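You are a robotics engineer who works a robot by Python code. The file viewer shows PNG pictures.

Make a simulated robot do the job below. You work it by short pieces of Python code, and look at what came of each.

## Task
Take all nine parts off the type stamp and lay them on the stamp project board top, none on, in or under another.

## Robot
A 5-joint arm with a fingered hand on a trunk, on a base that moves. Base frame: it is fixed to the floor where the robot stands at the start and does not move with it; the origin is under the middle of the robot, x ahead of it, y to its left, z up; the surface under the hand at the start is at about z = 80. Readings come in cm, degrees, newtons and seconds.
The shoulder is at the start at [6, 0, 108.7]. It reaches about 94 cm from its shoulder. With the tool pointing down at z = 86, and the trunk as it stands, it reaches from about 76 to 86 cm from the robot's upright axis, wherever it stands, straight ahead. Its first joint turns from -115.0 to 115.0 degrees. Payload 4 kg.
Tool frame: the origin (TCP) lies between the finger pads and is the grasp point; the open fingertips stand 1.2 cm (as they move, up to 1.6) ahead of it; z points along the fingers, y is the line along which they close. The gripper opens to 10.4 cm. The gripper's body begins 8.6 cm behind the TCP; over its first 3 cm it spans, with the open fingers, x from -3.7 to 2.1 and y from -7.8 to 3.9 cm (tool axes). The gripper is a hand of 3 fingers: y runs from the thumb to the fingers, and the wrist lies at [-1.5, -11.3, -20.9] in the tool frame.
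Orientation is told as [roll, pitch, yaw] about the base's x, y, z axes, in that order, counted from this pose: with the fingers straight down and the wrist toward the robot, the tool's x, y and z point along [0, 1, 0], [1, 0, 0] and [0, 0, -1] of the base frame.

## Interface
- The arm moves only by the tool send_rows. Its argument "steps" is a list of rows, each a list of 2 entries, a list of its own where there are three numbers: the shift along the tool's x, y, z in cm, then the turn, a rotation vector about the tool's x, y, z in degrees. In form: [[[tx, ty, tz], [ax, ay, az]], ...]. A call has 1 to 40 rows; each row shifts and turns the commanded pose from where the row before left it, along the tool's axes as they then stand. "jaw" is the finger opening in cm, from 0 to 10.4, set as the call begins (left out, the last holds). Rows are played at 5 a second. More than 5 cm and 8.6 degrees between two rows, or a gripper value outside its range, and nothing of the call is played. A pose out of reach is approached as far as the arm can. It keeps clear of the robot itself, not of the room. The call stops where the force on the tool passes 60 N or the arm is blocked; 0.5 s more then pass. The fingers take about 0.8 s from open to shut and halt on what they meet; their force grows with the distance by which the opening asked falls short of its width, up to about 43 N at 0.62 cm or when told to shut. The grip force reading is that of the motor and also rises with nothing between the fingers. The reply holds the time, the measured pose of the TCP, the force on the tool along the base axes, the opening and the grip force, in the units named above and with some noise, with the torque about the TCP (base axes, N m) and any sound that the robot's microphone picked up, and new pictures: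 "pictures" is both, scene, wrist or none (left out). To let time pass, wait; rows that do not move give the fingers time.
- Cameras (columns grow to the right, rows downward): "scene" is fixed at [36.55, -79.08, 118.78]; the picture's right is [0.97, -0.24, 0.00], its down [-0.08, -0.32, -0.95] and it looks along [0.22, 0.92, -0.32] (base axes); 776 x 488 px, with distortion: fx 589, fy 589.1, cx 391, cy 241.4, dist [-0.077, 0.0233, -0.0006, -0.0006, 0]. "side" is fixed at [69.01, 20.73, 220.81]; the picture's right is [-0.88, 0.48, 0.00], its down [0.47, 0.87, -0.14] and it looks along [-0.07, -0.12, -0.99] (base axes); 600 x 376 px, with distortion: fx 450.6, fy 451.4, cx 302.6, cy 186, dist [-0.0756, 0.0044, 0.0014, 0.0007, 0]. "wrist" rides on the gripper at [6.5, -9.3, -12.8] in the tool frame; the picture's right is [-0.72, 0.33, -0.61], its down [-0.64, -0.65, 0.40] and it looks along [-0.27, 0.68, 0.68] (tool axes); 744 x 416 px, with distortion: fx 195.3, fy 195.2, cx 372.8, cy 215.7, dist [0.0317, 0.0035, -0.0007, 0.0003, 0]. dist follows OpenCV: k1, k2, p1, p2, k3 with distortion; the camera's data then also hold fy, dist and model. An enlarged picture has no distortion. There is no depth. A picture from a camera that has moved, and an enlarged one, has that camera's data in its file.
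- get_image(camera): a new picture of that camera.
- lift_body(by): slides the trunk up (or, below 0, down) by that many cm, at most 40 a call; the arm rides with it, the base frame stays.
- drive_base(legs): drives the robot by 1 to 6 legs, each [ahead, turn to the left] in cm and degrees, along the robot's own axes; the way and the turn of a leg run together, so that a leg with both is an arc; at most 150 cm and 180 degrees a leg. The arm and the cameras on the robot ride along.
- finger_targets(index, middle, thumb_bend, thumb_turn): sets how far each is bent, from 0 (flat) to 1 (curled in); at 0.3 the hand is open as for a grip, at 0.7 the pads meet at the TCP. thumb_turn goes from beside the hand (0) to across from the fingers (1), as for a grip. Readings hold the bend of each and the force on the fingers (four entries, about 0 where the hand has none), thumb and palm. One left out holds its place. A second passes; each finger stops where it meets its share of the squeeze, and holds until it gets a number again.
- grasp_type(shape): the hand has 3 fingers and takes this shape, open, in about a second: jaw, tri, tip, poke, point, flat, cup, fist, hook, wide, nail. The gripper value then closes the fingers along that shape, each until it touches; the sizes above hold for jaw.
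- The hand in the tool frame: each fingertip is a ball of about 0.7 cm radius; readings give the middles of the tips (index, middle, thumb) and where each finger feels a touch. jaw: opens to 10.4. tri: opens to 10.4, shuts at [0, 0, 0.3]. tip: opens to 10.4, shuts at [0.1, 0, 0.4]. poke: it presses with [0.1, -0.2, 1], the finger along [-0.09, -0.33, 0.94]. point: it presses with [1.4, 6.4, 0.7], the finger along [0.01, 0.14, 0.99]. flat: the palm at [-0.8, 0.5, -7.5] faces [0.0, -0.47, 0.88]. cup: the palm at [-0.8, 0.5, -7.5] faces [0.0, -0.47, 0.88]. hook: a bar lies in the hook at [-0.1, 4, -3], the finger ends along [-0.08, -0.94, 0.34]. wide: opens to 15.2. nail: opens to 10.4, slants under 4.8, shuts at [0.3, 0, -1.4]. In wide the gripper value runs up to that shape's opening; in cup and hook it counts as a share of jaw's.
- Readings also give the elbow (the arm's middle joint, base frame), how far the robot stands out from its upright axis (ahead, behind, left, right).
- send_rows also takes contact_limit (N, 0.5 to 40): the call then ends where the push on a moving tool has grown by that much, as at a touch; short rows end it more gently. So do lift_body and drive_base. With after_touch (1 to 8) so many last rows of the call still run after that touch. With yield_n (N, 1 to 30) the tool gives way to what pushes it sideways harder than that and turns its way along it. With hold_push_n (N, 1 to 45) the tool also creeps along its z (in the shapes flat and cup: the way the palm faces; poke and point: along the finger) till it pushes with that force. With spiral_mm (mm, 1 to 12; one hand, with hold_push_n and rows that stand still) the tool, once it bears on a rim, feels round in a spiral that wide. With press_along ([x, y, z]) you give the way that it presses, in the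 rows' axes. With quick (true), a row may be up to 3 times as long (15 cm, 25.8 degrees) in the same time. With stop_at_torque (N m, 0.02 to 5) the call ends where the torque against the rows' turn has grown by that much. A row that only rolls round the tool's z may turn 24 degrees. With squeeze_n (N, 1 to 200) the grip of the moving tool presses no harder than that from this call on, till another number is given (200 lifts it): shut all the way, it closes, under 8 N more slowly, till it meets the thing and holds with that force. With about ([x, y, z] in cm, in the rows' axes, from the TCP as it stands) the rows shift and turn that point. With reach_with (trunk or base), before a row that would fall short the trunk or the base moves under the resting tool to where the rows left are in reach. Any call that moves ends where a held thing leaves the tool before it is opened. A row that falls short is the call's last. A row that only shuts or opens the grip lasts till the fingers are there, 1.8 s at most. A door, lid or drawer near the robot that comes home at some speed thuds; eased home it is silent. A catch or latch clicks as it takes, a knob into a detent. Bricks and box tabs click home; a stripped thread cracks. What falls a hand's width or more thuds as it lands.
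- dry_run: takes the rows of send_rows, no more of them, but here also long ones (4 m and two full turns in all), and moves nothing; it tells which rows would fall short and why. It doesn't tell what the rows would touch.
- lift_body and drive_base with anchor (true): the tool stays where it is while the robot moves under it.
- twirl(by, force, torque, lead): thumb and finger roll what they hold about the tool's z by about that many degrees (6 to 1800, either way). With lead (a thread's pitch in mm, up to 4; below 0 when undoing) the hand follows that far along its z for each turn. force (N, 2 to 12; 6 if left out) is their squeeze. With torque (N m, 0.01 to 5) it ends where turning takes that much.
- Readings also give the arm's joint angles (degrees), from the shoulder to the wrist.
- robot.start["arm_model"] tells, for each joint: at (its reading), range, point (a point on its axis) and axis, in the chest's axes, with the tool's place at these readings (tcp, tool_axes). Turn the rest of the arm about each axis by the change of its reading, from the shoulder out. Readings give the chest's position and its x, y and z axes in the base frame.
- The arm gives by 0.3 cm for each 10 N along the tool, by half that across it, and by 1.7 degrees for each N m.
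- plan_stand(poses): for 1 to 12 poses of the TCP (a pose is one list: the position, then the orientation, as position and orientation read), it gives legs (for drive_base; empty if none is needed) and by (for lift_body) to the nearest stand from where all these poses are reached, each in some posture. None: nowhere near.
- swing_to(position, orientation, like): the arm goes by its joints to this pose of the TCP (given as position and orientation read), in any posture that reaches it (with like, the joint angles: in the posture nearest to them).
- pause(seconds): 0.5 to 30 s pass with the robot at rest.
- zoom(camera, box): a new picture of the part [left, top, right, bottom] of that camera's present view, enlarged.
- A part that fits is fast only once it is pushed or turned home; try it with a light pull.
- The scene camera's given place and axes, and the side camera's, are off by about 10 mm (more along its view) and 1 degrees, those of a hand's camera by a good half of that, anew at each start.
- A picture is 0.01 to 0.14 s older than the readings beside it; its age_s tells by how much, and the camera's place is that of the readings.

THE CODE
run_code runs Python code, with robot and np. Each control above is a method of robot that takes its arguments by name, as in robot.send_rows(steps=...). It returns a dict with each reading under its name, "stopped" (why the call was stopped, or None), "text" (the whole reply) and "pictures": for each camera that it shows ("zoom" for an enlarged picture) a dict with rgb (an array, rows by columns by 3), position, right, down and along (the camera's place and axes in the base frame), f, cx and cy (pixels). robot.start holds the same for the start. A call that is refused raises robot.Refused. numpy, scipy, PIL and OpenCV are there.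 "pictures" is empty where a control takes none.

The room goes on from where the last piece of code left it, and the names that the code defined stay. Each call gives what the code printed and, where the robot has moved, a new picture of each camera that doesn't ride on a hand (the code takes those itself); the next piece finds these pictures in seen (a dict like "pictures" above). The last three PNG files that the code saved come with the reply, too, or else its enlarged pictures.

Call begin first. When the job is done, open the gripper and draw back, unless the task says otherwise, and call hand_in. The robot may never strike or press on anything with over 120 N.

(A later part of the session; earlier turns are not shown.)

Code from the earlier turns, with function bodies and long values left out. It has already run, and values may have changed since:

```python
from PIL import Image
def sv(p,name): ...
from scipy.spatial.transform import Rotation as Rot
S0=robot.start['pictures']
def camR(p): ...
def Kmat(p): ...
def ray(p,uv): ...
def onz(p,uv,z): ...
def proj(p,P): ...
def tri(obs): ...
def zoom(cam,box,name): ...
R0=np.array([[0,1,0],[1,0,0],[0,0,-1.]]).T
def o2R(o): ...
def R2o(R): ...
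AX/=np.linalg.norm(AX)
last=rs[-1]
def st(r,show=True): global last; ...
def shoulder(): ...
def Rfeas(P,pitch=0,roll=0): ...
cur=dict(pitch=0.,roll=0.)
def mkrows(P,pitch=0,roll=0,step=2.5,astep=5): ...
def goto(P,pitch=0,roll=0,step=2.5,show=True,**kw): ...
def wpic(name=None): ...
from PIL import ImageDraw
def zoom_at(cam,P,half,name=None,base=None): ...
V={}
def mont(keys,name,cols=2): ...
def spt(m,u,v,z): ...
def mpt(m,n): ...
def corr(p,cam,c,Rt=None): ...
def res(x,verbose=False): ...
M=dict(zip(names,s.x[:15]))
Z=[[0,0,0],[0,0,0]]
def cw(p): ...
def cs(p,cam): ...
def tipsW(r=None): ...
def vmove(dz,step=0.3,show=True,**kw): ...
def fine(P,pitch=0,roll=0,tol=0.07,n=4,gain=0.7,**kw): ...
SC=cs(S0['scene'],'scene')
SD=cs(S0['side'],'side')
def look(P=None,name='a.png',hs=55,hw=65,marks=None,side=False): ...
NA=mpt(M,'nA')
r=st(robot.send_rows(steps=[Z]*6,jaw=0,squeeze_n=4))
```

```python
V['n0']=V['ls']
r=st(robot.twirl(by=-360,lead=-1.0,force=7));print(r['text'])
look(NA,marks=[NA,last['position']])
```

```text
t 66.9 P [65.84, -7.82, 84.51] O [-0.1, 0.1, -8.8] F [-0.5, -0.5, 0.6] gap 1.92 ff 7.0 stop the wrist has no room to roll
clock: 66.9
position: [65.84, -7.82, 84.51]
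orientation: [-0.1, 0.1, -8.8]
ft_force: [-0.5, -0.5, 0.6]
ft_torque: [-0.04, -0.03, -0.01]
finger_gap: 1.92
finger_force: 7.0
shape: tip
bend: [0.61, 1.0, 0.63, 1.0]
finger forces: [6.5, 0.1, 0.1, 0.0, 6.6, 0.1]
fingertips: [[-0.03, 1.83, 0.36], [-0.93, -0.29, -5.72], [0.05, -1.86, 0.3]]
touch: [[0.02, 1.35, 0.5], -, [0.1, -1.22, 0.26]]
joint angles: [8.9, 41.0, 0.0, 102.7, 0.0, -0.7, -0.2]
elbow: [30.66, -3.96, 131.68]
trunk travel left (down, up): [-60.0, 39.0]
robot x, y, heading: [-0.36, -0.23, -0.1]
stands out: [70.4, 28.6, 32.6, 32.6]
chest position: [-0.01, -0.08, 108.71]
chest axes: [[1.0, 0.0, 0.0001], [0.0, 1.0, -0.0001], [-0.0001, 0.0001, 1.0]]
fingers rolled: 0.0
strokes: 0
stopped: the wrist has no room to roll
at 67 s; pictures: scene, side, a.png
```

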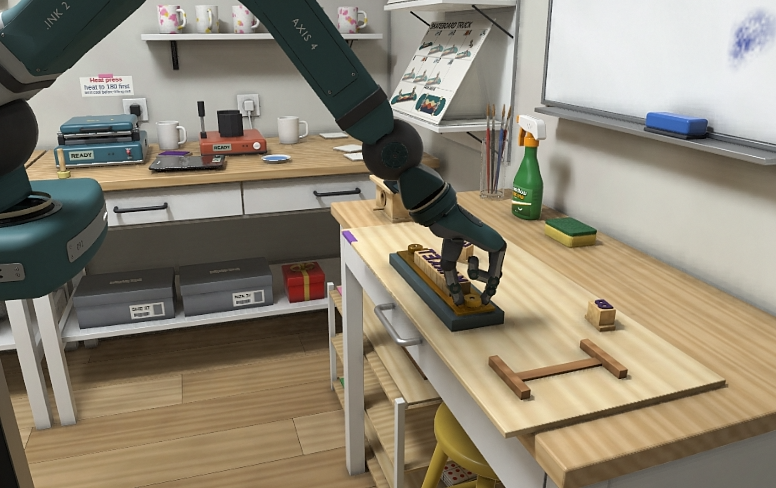

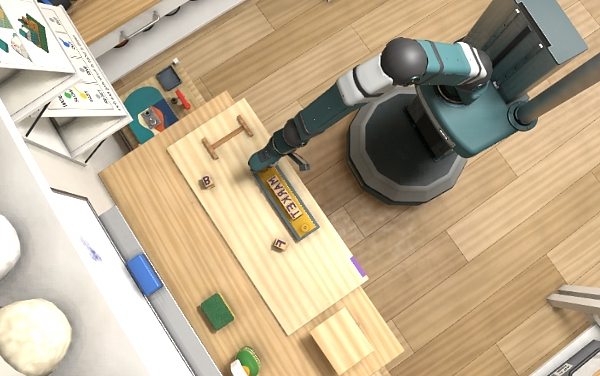

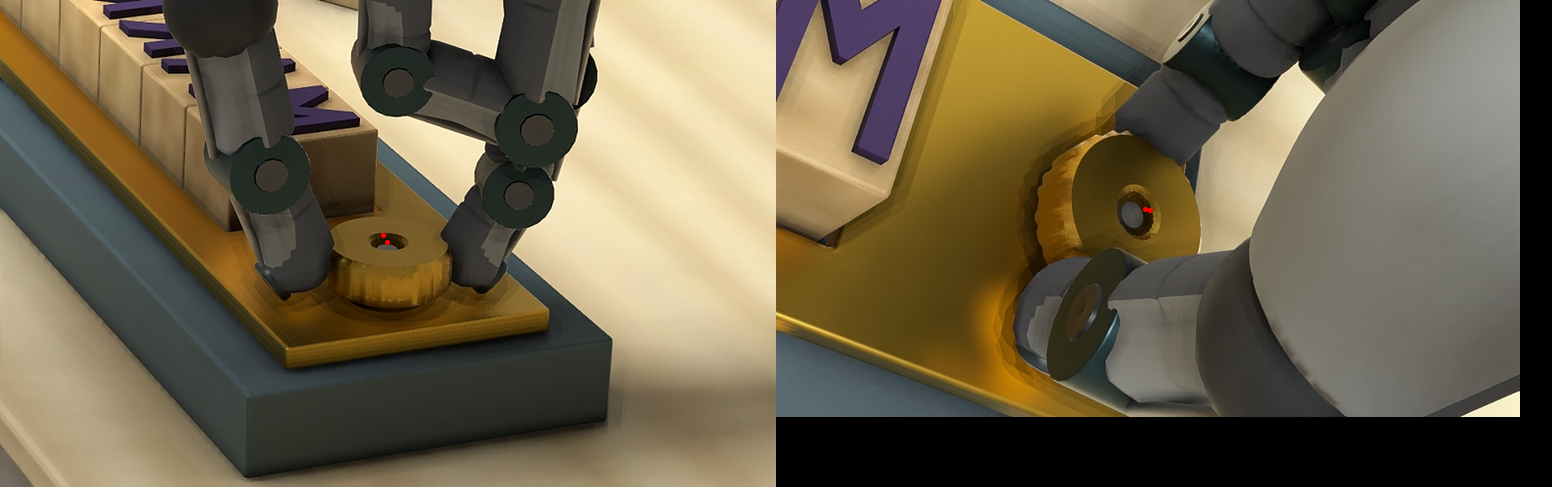

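```python
try:
    r=st(robot.twirl(by=-60,force=7));print(r['text'])
except robot.Refused as e: print('refused',e)
look(NA,marks=[NA,last['position']])
```

```text
t 71.9 P [65.82, -7.91, 84.6] O [-0.1, 0.1, -8.8] F [0.3, 1.3, 1.7] gap 2.8 ff 0.0 stop it turns too hard, or the strokes slip, at about 0.11 N m
clock: 71.9
position: [65.82, -7.91, 84.6]
orientation: [-0.1, 0.1, -8.8]
ft_force: [0.3, 1.3, 1.7]
ft_torque: [-0.01, 0.0, 0.03]
finger_gap: 2.8
finger_force: 0.0
shape: tip
bend: [0.58, 0.95, 0.61, 1.0]
finger forces: [0.7, 0.0, 0.0, 0.1, 0.1, 0.1]
fingertips: [[0.33, 2.25, 0.28], [-0.82, -0.34, -5.06], [-0.36, -2.19, 0.31]]
touch: [[0.8, 2.43, 1.27], -, -]
joint angles: [8.9, 41.0, 0.0, 102.7, 0.0, -0.7, -0.2]
elbow: [30.66, -3.96, 131.68]
trunk travel left (down, up): [-60.0, 39.0]
robot x, y, heading: [-0.36, -0.23, -0.1]
stands out: [70.7, 28.6, 32.6, 32.6]
chest position: [-0.01, -0.09, 108.71]
chest axes: [[1.0, -0.0001, 0.0], [0.0001, 1.0, 0.0], [0.0, 0.0, 1.0]]
fingers rolled: -45.0
strokes: 2
stopped: it turns too hard, or the strokes slip, at about 0.11 N m
at 72 s; pictures: scene, side, a.png
```

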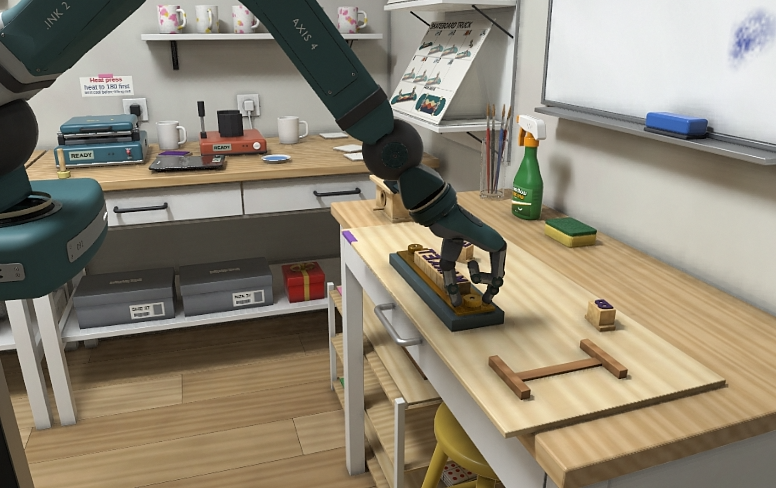

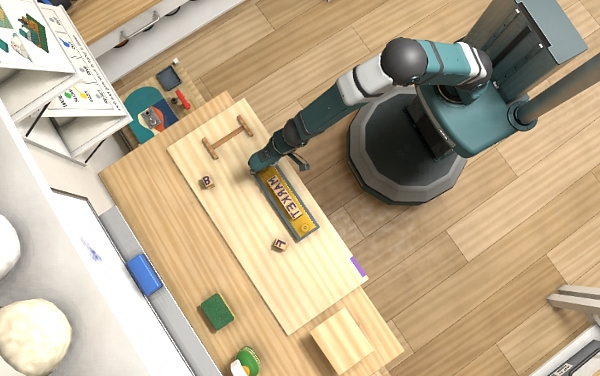

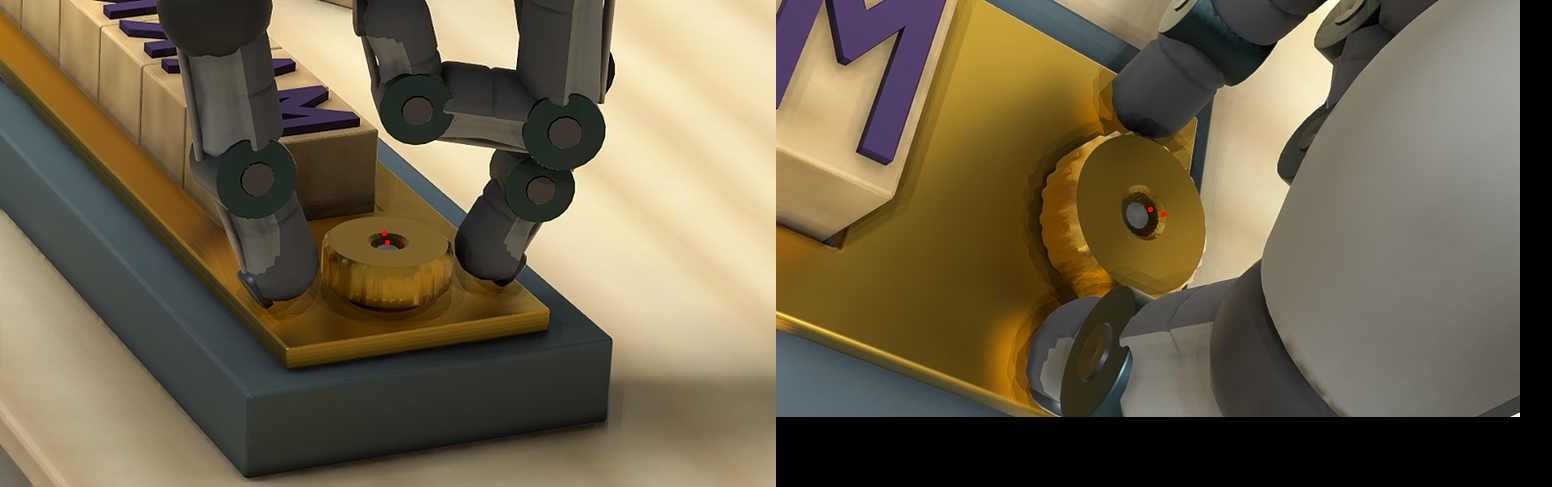

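```python
vmove(0.1,0.1)
r=st(robot.twirl(by=-60,force=12));print(r['text'])
look(NA,marks=[NA,last['position']])
```

```text
t 72.8 P [65.92, -7.71, 84.66] O [-0.1, 0.1, -8.8] F [0.1, 0.4, 0.6] gap 2.71 ff 0.0 stop None
t 79.7 P [65.89, -7.75, 84.66] O [-0.1, 0.1, -8.8] F [0.1, 0.0, 0.2] gap 2.31 ff 0.0 stop it turns too hard, or the strokes slip, at about 0.07 N m
clock: 79.7
position: [65.89, -7.75, 84.66]
orientation: [-0.1, 0.1, -8.8]
ft_force: [0.1, 0.0, 0.2]
mean force: [1.29, -0.06, 0.36]
ft_torque: [-0.03, -0.03, 0.01]
finger_gap: 2.31
finger_force: 0.0
shape: tip
bend: [0.58, 0.93, 0.61, 1.0]
finger forces: [0.0, 0.0, 0.0, 0.0, 0.0, 0.0]
fingertips: [[0.41, 2.17, 0.49], [-0.94, -0.31, -4.67], [-0.38, -2.29, 0.45]]
joint angles: [8.8, 40.9, 0.0, 102.8, 0.0, -0.5, -0.2]
elbow: [30.45, -3.82, 131.9]
trunk travel left (down, up): [-60.0, 39.0]
robot x, y, heading: [-0.36, -0.23, -0.1]
stands out: [70.5, 28.6, 32.6, 32.6]
chest position: [-0.0, -0.08, 108.71]
chest axes: [[1.0, -0.0001, -0.0001], [0.0001, 1.0, -0.0001], [0.0001, 0.0001, 1.0]]
fingers rolled: -46.0
strokes: 2
stopped: it turns too hard, or the strokes slip, at about 0.07 N m
at 80 s; pictures: scene, side, a.png
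```

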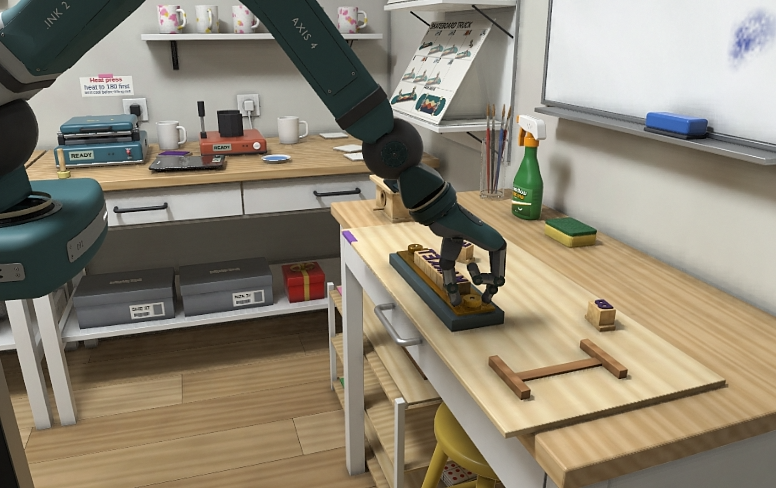

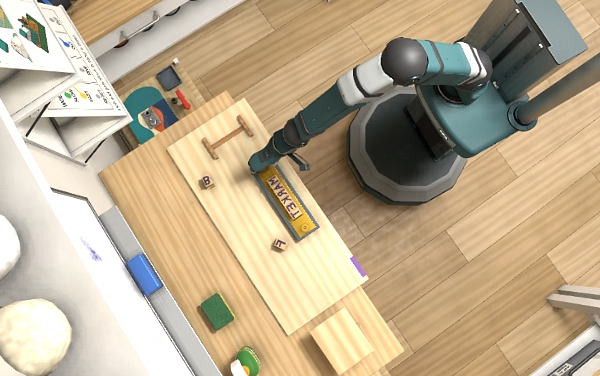

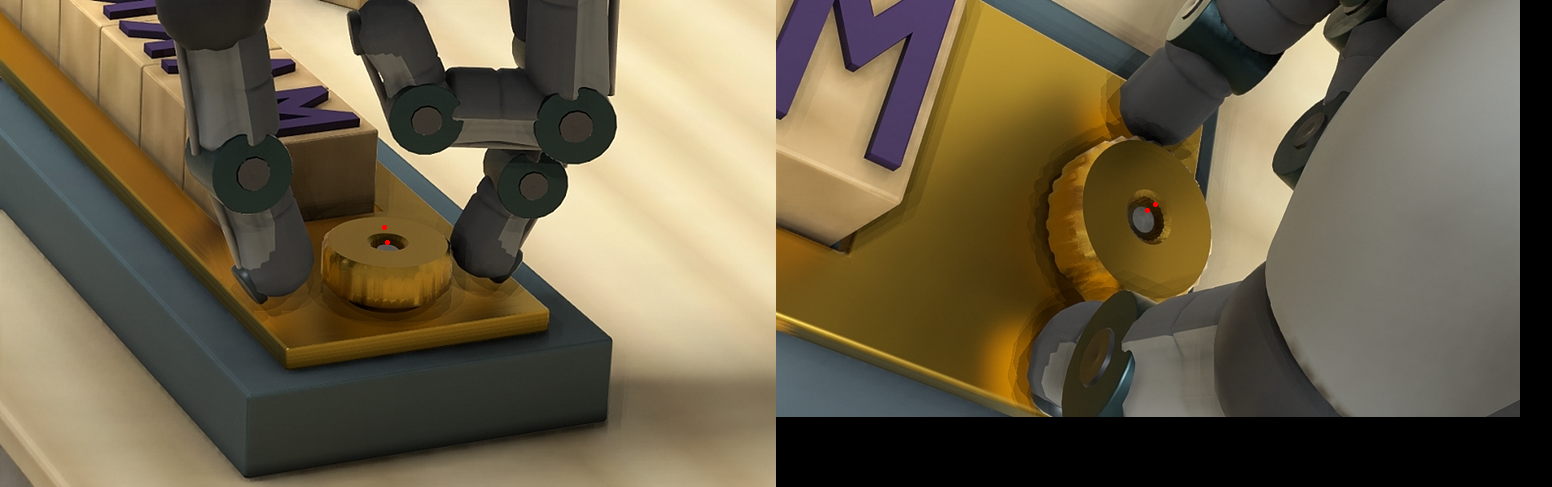

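```python
from scipy.optimize import brentq
def pitch_for(roll):
    f=lambda p:(Rot.from_euler('y',p,degrees=True).as_matrix()@Rot.from_rotvec(AX*np.radians(roll)).as_matrix()@R0)[2,1]
    return brentq(f,-60,40)
def pinchpose(C,roll,off=(0,0,0.35)):
    pi=pitch_for(roll);P=np.array(C,float)
    for i in range(4): P=np.array(C)-Rfeas(P,pi,roll)@np.array(off)
    return P,pi,Rfeas(P,pi,roll)
def relrows(poses):
    rows=[]
    for (Pa,Ra),(Pb,Rb) in zip(poses[:-1],poses[1:]):
        rows.append([(Ra.T@(Pb-Pa)).tolist(),Rot.from_matrix(Ra.T@Rb).as_rotvec(degrees=True).tolist()])
    return rows
def rollabout(C,r0,r1,step=2,off=(0,0,0.35),dz=0,extra=0,**kw):
    n=int(np.ceil(abs(r1-r0)/step));ps=[]
    for t in np.linspace(0,1,n+1):
        P,pi,R=pinchpose(np.array(C)+[0,0,dz*t],r0+(r1-r0)*t,off);ps.append((P,R))
    r=st(robot.send_rows(steps=relrows(ps)+[Z]*extra,**kw),False);cur.update(pitch=pi,roll=r1)
    return r
def brief(r): print('P',r['position'],'O',r['orientation'],'F',r.get('mean force',r['ft_force']),'T',r['ft_torque'],'ff',r['finger forces'],'tips',r['fingertips'][0],r['fingertips'][2],'touch',r.get('touch'),r['stopped'])
for ro in (10,20,30,45): 
    P,pi,R=pinchpose([65.9,-7.85,84.15],ro);print(ro,pi,P,R2o(R))
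st(robot.send_rows(steps=[Z]*4,jaw=3.8))
CA=np.array([65.87,-7.84,84.17])
P,pi,R=pinchpose(CA,12)
goto(P,pi,12,contact_limit=4);fine(P,pi,12,contact_limit=4)
r=st(robot.send_rows(steps=[Z]*6,jaw=0,squeeze_n=6));brief(r)
r=st(robot.send_rows(steps=[Z]*4,jaw=0,squeeze_n=22));brief(r)
look(NA,marks=[NA]);V['k0']=V['ls']
```

```text
10 -0.4224540533468775 [65.89 -7.89 84.5 ] [  6.06   0.   -17.38]
20 -1.7266737944432473 [65.87 -7.92 84.49] [ 12.36   0.   -25.8 ]
30 -4.027500682463315 [65.84 -7.95 84.48] [ 19.16   0.   -33.94]
45 -9.821344109937415 [65.77 -7.98 84.45] [ 31.04   0.   -45.31]
t 81.1 P [65.89, -7.74, 84.66] O [-0.1, 0.1, -8.8] F [-0.3, -0.1, 0.9] gap 3.58 ff 0.0 stop None
t 82.1 P [65.83, -7.93, 84.47] O [7.4, 0.2, -19.0] F [-0.2, -0.2, 0.7] gap 3.62 ff 0.0 stop None
fine 4 [65.89, -7.8, 84.57] [7.3, 0.0, -19.2]
t 89.4 P [65.93, -7.79, 84.57] O [7.3, 0.0, -19.2] F [1.1, 1.1, 0.7] gap 2.15 ff 5.5 stop None
P [65.93, -7.79, 84.57] O [7.3, 0.0, -19.2] F [0.6, 0.22, 0.49] T [-0.02, -0.02, 0.02] ff [6.6, 0.0, 0.1, 0.1, 4.8, 0.0] tips [0.03, 1.73, 0.47] [-0.13, -1.64, 0.34] touch [[-0.06, 1.46, 0.4], None, [-0.07, -1.18, 0.27]] None
t 90.4 P [65.84, -7.79, 84.55] O [7.3, 0.0, -19.1] F [2.6, 1.6, 0.5] gap 1.97 ff 22.6 stop None
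P [65.84, -7.79, 84.55] O [7.3, 0.0, -19.1] F [2.33, 1.06, -0.08] T [0.03, -0.01, 0.03] ff [20.3, 0.0, 0.1, 0.0, 18.1, 0.0] tips [0.03, 1.65, 0.41] [-0.04, -1.54, 0.29] touch [[-0.11, 1.29, 0.5], None, [0.02, -1.19, 0.2]] None
at 90 s; pictures: scene, side, a.png
```

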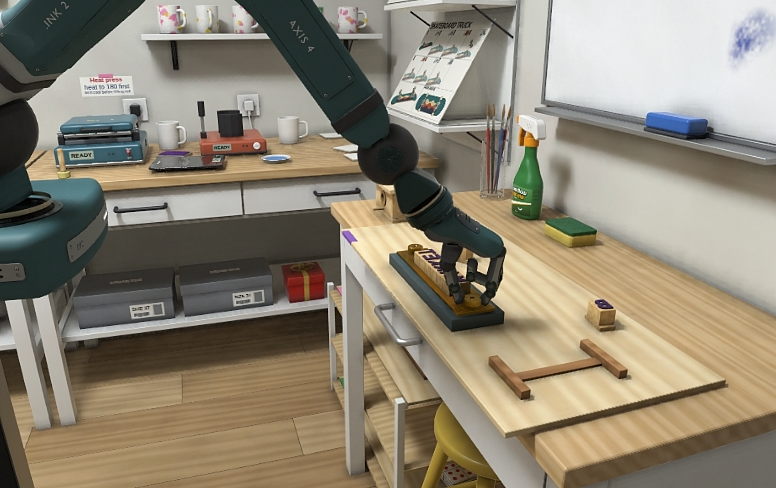

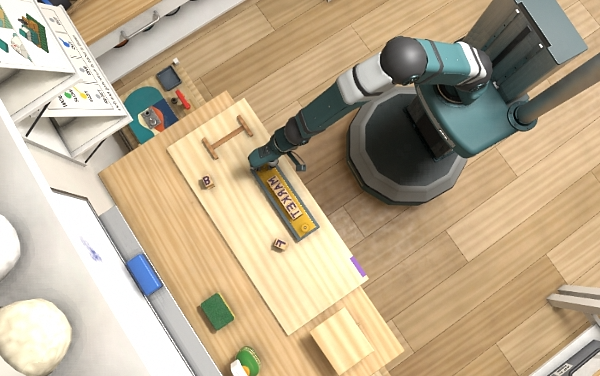

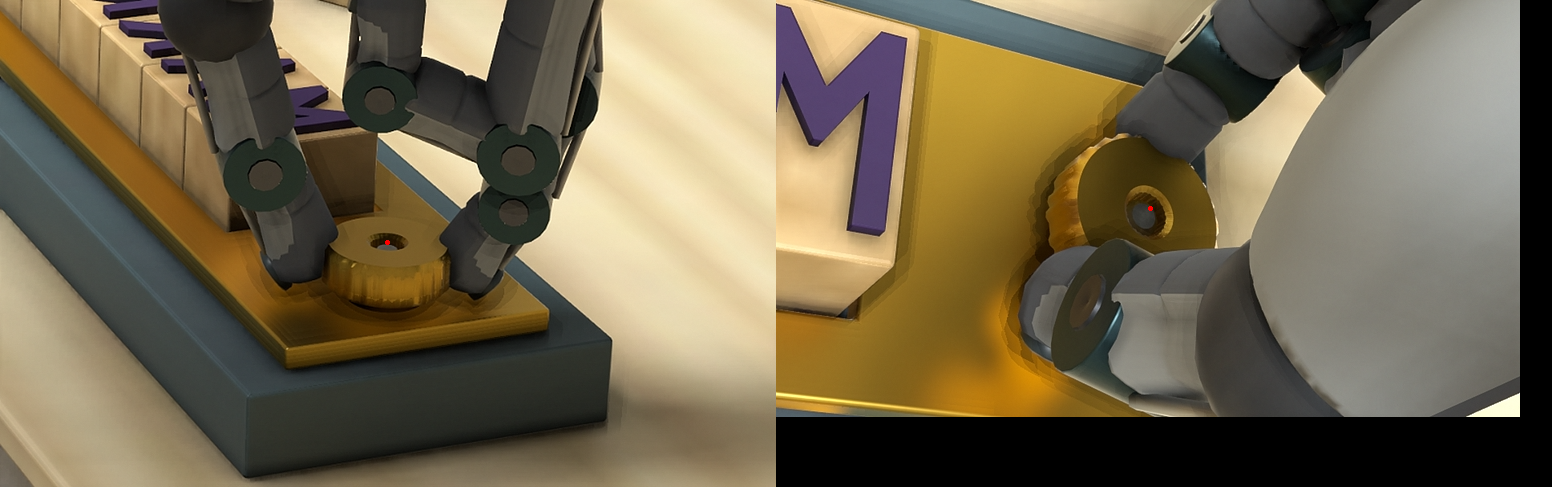

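```python
ro=12;frames=[]
def nutcrop(N,half=25):
    return zoom_at('scene',np.array(N)+[0,0,-0.5],half,base=SC)
V['c0']=nutcrop(NA,50)
for k in range(6):
    r=rollabout(CA,ro,ro-4,step=1.4,extra=2);ro-=4;brief(r)
    if r['stopped'] or abs(r['ft_torque'][2])>0.5 or np.linalg.norm(r['mean force'])>10: break
V['c1']=nutcrop(NA,50)
mont(['c0','c1'],'b.png')
look(NA,marks=[NA])
```

```text
P [65.89, -7.79, 84.46] O [4.8, 0.0, -15.8] F [0.54, 1.09, 0.45] T [0.0, -0.02, -0.01] ff [18.9, 0.0, 0.0, 0.1, 18.9, 0.1] tips [0.03, 1.65, 0.41] [0.04, -1.74, 0.33] touch [[-0.02, 1.3, 0.46], None, [0.15, -1.2, 0.29]] None
P [65.86, -7.81, 84.46] O [2.4, -0.3, -12.3] F [0.76, 1.81, 0.06] T [0.0, -0.06, -0.03] ff [20.5, 0.0, 0.1, 0.0, 20.7, 0.0] tips [0.03, 1.65, 0.41] [0.21, -1.56, 0.36] touch [[-0.01, 1.32, 0.4], None, [0.11, -1.19, 0.21]] None
P [65.91, -7.9, 84.6] O [-0.1, -0.2, -9.0] F [0.3, 3.18, 0.2] T [0.0, -0.06, -0.09] ff [20.2, 0.1, 0.1, 0.0, 21.1, 0.1] tips [0.03, 1.65, 0.41] [0.26, -1.61, 0.29] touch [[-0.02, 1.33, 0.4], None, [0.23, -1.18, 0.35]] None
P [65.94, -7.88, 84.59] O [-2.4, 0.0, -5.6] F [0.27, 3.98, 0.32] T [0.03, -0.01, -0.17] ff [21.2, 0.0, 0.0, 0.1, 22.5, 0.0] tips [-0.03, 1.64, 0.41] [0.31, -1.73, 0.31] touch [[-0.01, 1.3, 0.47], None, [0.19, -1.18, 0.33]] None
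P [65.9, -7.74, 84.53] O [-4.7, -0.1, -2.2] F [-0.22, 5.34, -0.06] T [0.04, 0.01, -0.18] ff [21.7, 0.0, 0.0, 0.0, 23.8, 0.1] tips [-0.04, 1.61, 0.31] [0.31, -1.73, 0.31] touch [[-0.03, 1.32, 0.38], None, [0.09, -1.32, 0.2]] None
P [65.86, -7.68, 84.6] O [-7.3, -0.4, 1.2] F [-0.34, 5.97, 0.66] T [0.05, -0.05, -0.16] ff [21.5, 0.0, 0.1, 0.0, 23.8, 0.1] tips [0.1, 1.63, 0.44] [0.04, -1.67, 0.21] touch [[0.16, 1.26, 0.46], None, [-0.01, -1.22, 0.3]] None
at 97 s; pictures: scene, side, b.png, a.png
```

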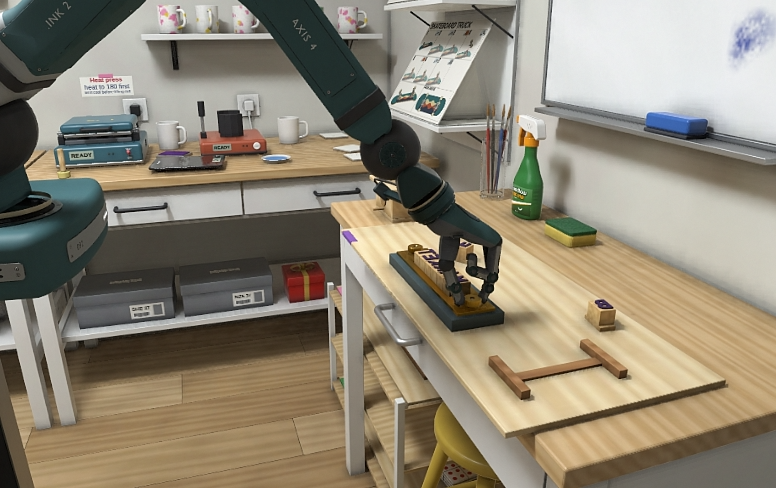

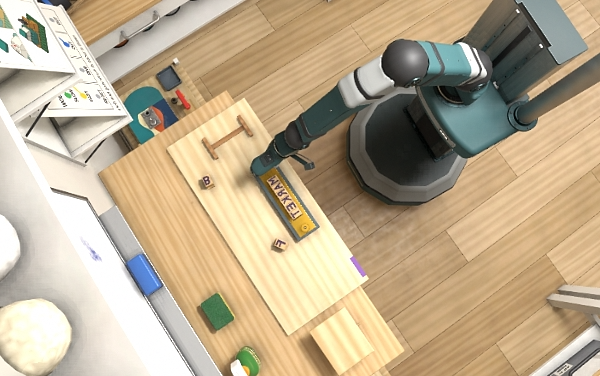

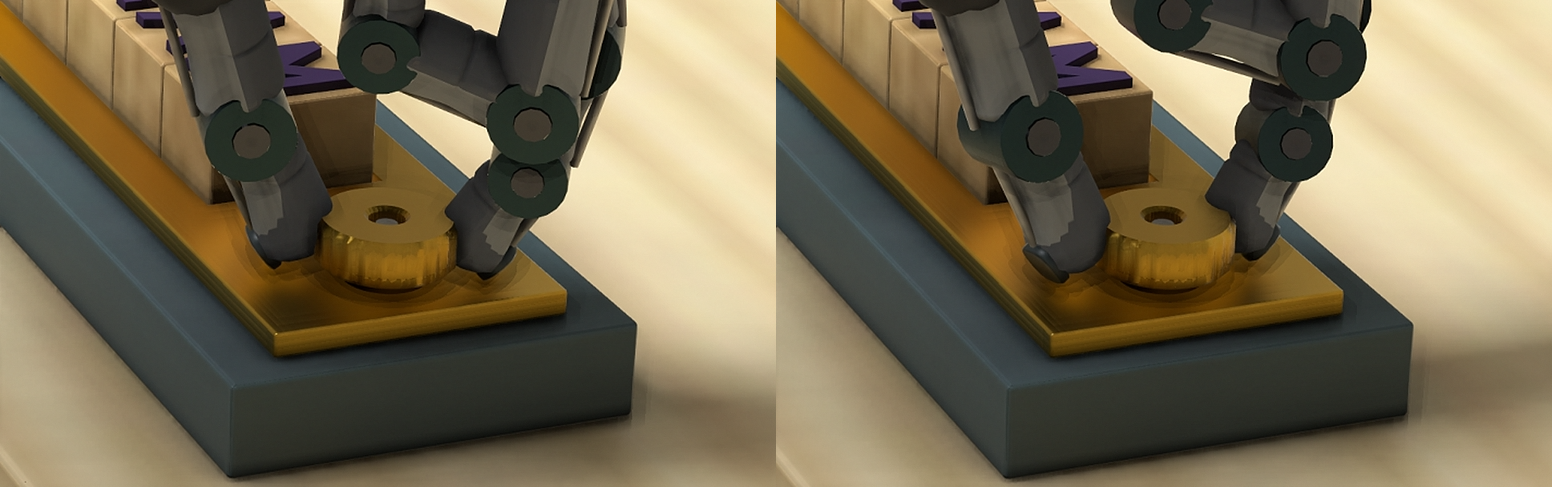

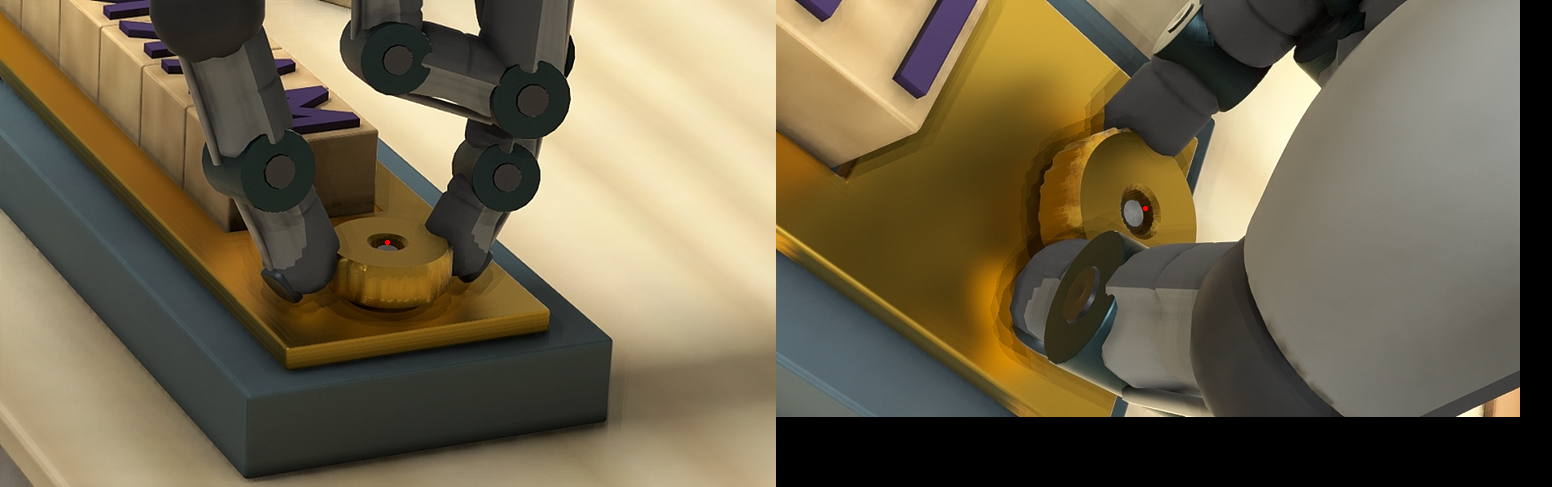

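```python
def shift(d,n=1,extra=2,**kw):
    v=(o2R(last['orientation']).T@np.array(d,float)/n).tolist()
    return st(robot.send_rows(steps=[[v,[0,0,0]]]*n+[Z]*extra,**kw),False)
brief(shift([0,0.12,0]))
for k in range(3):
    r=rollabout(CA,ro,ro-4,step=1.4,extra=2);ro-=4;brief(r)
    if r['stopped'] or abs(r['ft_torque'][2])>0.5 or np.linalg.norm(r['mean force'])>10: break
V['c2']=nutcrop(NA,50)
mont(['c1','c2'],'b.png')
```

```text
P [65.86, -7.63, 84.59] O [-7.3, -0.5, 1.2] F [-0.27, 4.55, 0.03] T [0.02, -0.04, -0.15] ff [22.2, 0.1, 0.0, 0.1, 22.9, 0.1] tips [0.1, 1.63, 0.44] [0.02, -1.6, 0.26] touch [[0.06, 1.29, 0.36], None, [-0.06, -1.25, 0.3]] None
P [66.0, -7.67, 84.5] O [-9.6, -0.2, 4.7] F [-0.28, 4.96, 0.06] T [0.04, -0.06, -0.15] ff [21.6, 0.0, 0.1, 0.1, 21.7, 0.0] tips [-0.02, 1.59, 0.43] [0.05, -1.64, 0.38] touch [[-0.05, 1.32, 0.42], None, [-0.04, -1.3, 0.31]] None
P [65.95, -7.7, 84.51] O [-12.4, -0.2, 8.2] F [0.18, 4.51, 0.06] T [0.07, -0.1, -0.15] ff [22.1, 0.0, 0.0, 0.0, 22.0, 0.1] tips [-0.02, 1.59, 0.43] [0.1, -1.71, 0.21] touch [[0.01, 1.27, 0.48], None, [-0.15, -1.07, 0.3]] None
P [65.81, -7.62, 84.48] O [-15.0, -0.1, 11.6] F [-0.69, 4.41, -0.29] T [0.04, -0.07, -0.13] ff [21.6, 0.1, 0.0, 0.0, 21.9, 0.0] tips [0.04, 1.69, 0.41] [0.0, -1.55, 0.19] touch [[-0.03, 1.3, 0.47], None, [-0.16, -1.22, 0.34]] None
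at 101 s; pictures: scene, side, b.png
```

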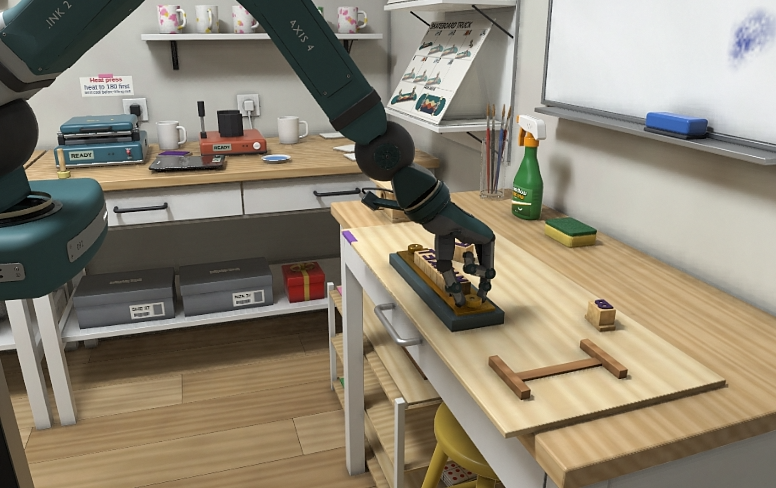

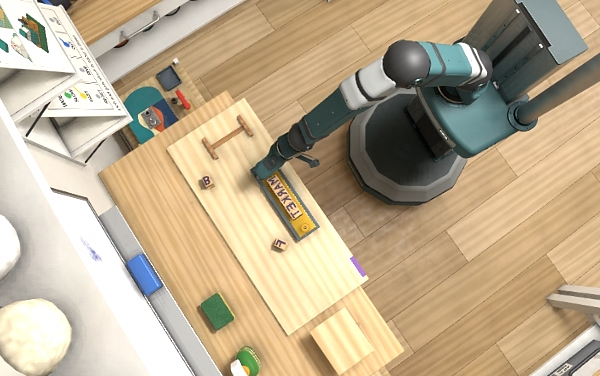

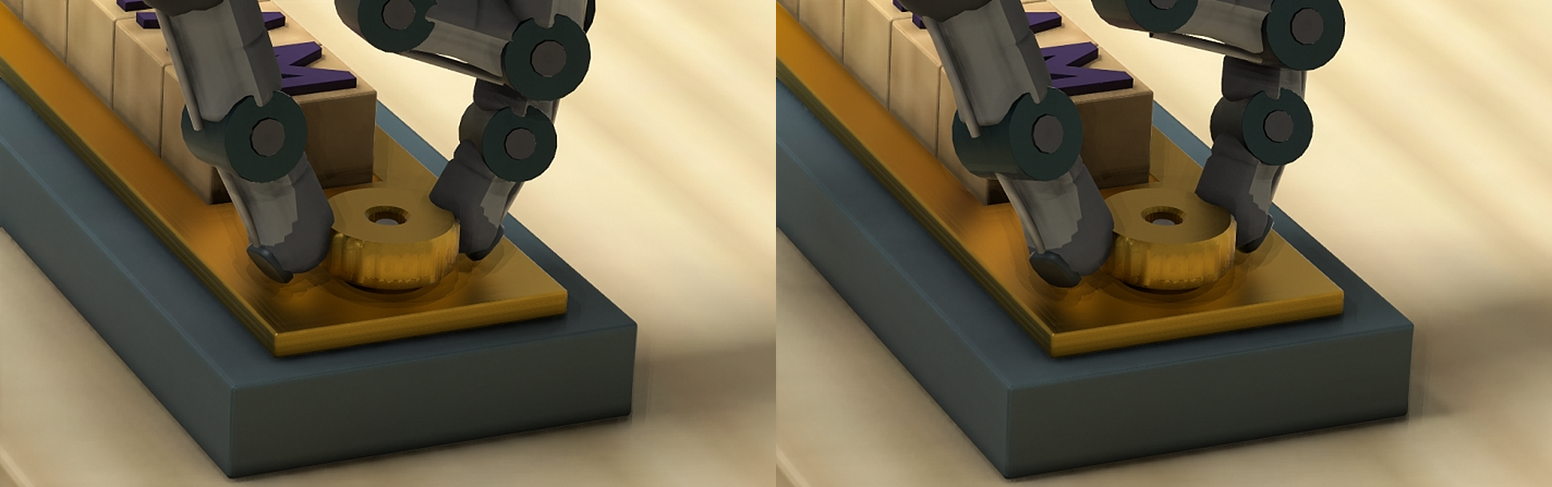

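```python
def stroke(C,r0=18,r1=-18,sq=20,verbose=True):
    st(robot.send_rows(steps=[Z]*4,jaw=3.6),False)
    r=rollabout(C,cur['roll'],r0,step=4,contact_limit=5)
    if r['stopped']: brief(r);return None
    P,pi,R=pinchpose(C,r0);fine(P,pi,r0,tol=0.1,n=2,contact_limit=5)
    st(robot.send_rows(steps=[Z]*5,jaw=0,squeeze_n=7),False)
    r=st(robot.send_rows(steps=[Z]*3,jaw=0,squeeze_n=sq),False)
    T=[r['ft_torque'][2]];F=[r['mean force']]
    a=np.linspace(r0,r1,5)
    for u,v in zip(a[:-1],a[1:]):
        r=rollabout(C,u,v,step=2,extra=2);T.append(r['ft_torque'][2]);F.append(r['mean force'])
        if r['stopped'] or abs(T[-1])>0.5 or np.linalg.norm(F[-1])>10: print('halt');brief(r);break
    print('T',T,'F',np.round(F,1).tolist(),'gap',r['finger_gap'])
    return T
CA=np.array([65.87,-7.80,84.17])
for k in range(2):
    if stroke(CA) is None: break
look(NA,marks=[NA])
```

```text
fine 2 [65.81, -7.55, 84.65] [11.1, 0.0, -24.2]
Traceback (most recent call last):
  File "code18", line 18, in <module>
    if stroke(CA) is None: break
       ~~~~~~^^^^
  File "code18", line 12, in stroke
    r=rollabout(C,u,v,step=2,extra=2);T.append(r['ft_torque'][2]);F.append(r['mean force'])
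                                                                           ~^^^^^^^^^^^^^^
KeyError: 'mean force'
at 116 s; pictures: scene, side
```

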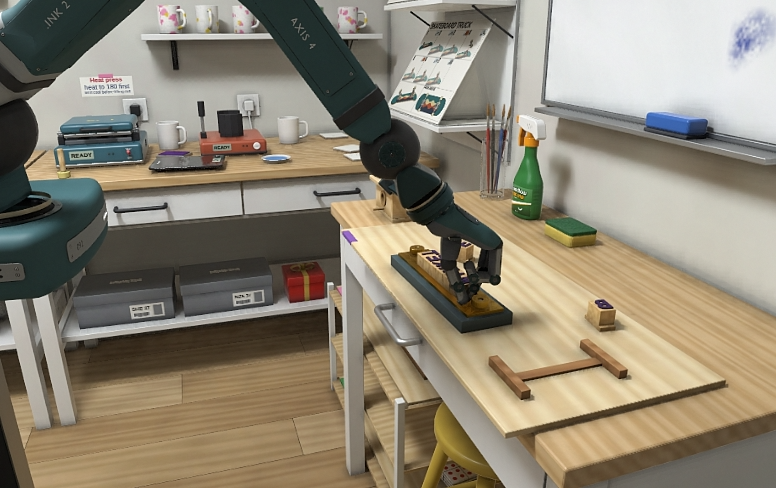

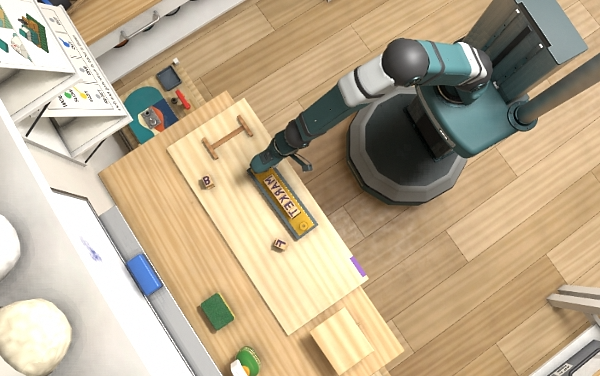

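```python
print(last['text'])
look(NA,marks=[NA])
```

```text
clock: 116.3
position: [65.71, -7.45, 84.52]
orientation: [-1.6, -0.1, -6.3]
ft_force: [-0.1, 1.0, -0.3]
ft_torque: [0.0, -0.02, -0.02]
finger_gap: 0.26
finger_force: 19.8
shape: tip
bend: [0.73, 0.94, 0.68, 1.0]
finger forces: [0.1, 0.0, 0.1, 0.0, 0.0, 0.1]
fingertips: [[0.37, -0.2, 0.15], [-0.85, -0.46, -4.89], [-0.4, -0.79, 0.27]]
joint angles: [8.4, 40.6, 0.0, 103.5, 0.0, -1.1, -2.7]
elbow: [30.75, -3.41, 131.79]
joints allow a turn about the tool's z of: [0.0, 0.0]
trunk travel left (down, up): [-60.0, 39.0]
robot x, y, heading: [-0.35, -0.23, -0.1]
stands out: [69.8, 28.6, 32.6, 32.6]
chest position: [0.05, 0.09, 108.62]
chest axes: [[1.0, -0.0005, 0.0], [0.0005, 1.0, -0.0004], [0.0, 0.0004, 1.0]]
stopped in row 4: the held thing left the tool; the commanded pose is now the measured one
at 116 s; pictures: a.png
```

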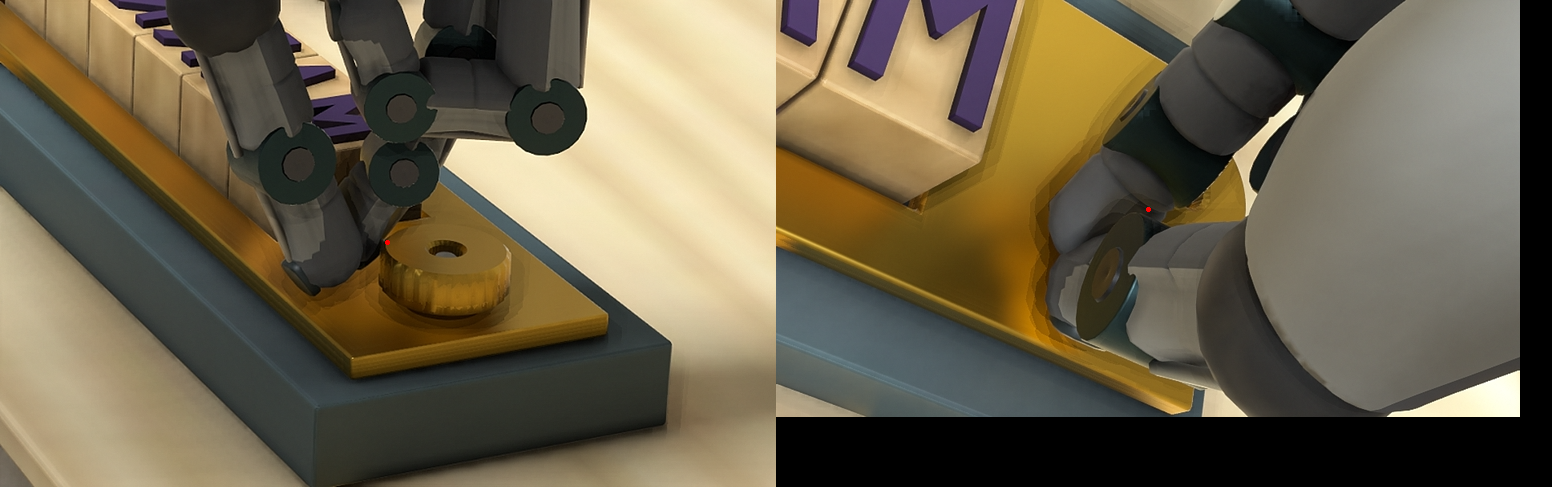

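```python
st(robot.send_rows(steps=[Z]*3,jaw=0.6,squeeze_n=5))
vmove(4,0.5,contact_limit=5)
cur.update(roll=-2.7,pitch=0)
goto([66,-8,90]);st(robot.send_rows(steps=[Z]*3,jaw=3.8))
for ax in range(3):
    p0=np.array(last['position']);c=0;out=[]
    for d in [0.1]*5+[-0.1]*8+[0.1]*3:
        v=np.zeros(3);v[ax]=d;c+=d
        r=shift(v,extra=1);out.append((round(c,1),np.round(np.array(r['position'])-p0,2).tolist()))
    print(ax,out)
```

```text
t 117.4 P [65.46, -7.32, 84.57] O [-1.8, 0.1, -6.1] F [-5.7, 5.2, 2.1] gap 0.58 ff 0.0 stop None
t 119.7 P [65.6, -7.51, 88.51] O [-1.8, 0.0, -6.2] F [-0.5, -0.2, -0.3] gap 0.79 ff 0.1 stop None
t 120.9 P [66.03, -7.91, 89.8] O [-0.1, -0.2, -8.8] F [0.1, 0.1, 0.6] gap 0.79 ff 0.0 stop None
t 122.3 P [66.03, -7.9, 89.79] O [-0.1, -0.1, -8.8] F [-0.1, -0.3, -0.9] gap 3.81 ff 0.0 stop None
0 [(0.1, [0.07, -0.12, 0.11]), (0.2, [0.11, -0.02, 0.15]), (0.3, [0.1, 0.05, 0.19]), (0.4, [0.25, -0.03, 0.03]), (0.5, [0.55, 0.09, 0.08]), (0.4, [0.46, -0.09, 0.11]), (0.3, [0.38, -0.04, 0.17]), (0.2, [0.21, 0.03, 0.15]), (0.1, [0.15, -0.01, 0.31]), (0.0, [0.1, -0.01, 0.25]), (-0.1, [-0.02, 0.14, 0.22]), (-0.2, [-0.22, -0.09, 0.18]), (-0.3, [-0.45, -0.03, 0.12]), (-0.2, [-0.25, -0.09, 0.21]), (-0.1, [-0.04, -0.01, 0.19]), (0.0, [0.06, 0.02, 0.18])]
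1 [(0.1, [-0.05, 0.04, -0.03]), (0.2, [-0.03, 0.34, -0.07]), (0.3, [0.01, 0.12, 0.07]), (0.4, [-0.01, 0.34, -0.02]), (0.5, [-0.1, 0.4, 0.0]), (0.4, [0.06, 0.34, 0.01]), (0.3, [-0.05, 0.18, -0.07]), (0.2, [-0.05, 0.12, -0.03]), (0.1, [-0.09, -0.05, -0.08]), (0.0, [0.03, -0.19, -0.04]), (-0.1, [0.03, -0.19, -0.05]), (-0.2, [0.06, -0.37, -0.02]), (-0.3, [0.02, -0.43, -0.02]), (-0.2, [-0.11, -0.26, -0.1]), (-0.1, [-0.06, -0.09, 0.01]), (0.0, [-0.2, -0.06, -0.02])]
2 [(0.1, [0.22, 0.1, 0.15]), (0.2, [0.22, 0.1, 0.16]), (0.3, [0.08, -0.06, 0.32]), (0.4, [0.28, 0.04, 0.48]), (0.5, [0.09, -0.02, 0.51]), (0.4, [0.27, 0.12, 0.36]), (0.3, [0.27, 0.12, 0.36]), (0.2, [0.16, 0.04, 0.08]), (0.1, [0.17, -0.06, 0.12]), (0.0, [0.16, 0.01, -0.09]), (-0.1, [0.22, 0.0, -0.24]), (-0.2, [0.13, 0.04, -0.2]), (-0.3, [0.12, 0.04, -0.2]), (-0.2, [0.12, 0.04, -0.19]), (-0.1, [0.14, 0.1, -0.1]), (0.0, [0.32, -0.01, 0.02])]
at 147 s; pictures: scene, side
```

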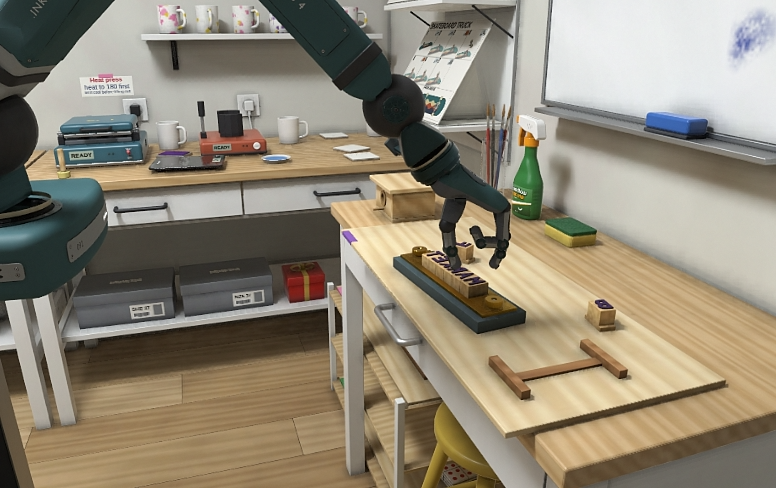

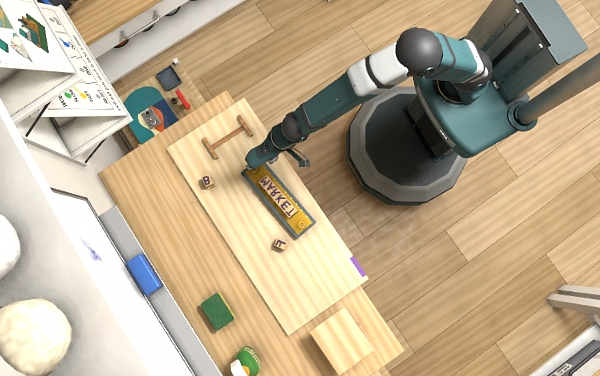

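```python
M0=dict(M)
goto([66,-8,94]);goto([71,-16,95]);st(robot.pause(seconds=0.5),False)
V['s1']=cs(zoom_at('scene',[66.5,1,83],75,base=SC),'scene')
V['d1']=cs(zoom_at('side',[66.5,2.5,83],72,base=SD),'side')
V['ww']=cw(wpic())
V['w1']=cw(zoom_at('wrist',[68.5,-8.5,83.5],90,base=V['ww']))
mont(['s1','d1','w1'],'a.png')
```

```text
t 148.3 P [65.82, -7.9, 94.0] O [-0.1, -0.1, -8.9] F [-1.2, 0.2, 1.0] gap 3.81 ff 0.0 stop None
t 149.6 P [70.94, -16.18, 94.93] O [0.0, 0.4, -15.2] F [0.6, -0.7, 0.4] gap 3.81 ff 0.0 stop None
at 150 s; pictures: scene, side, a.png
```

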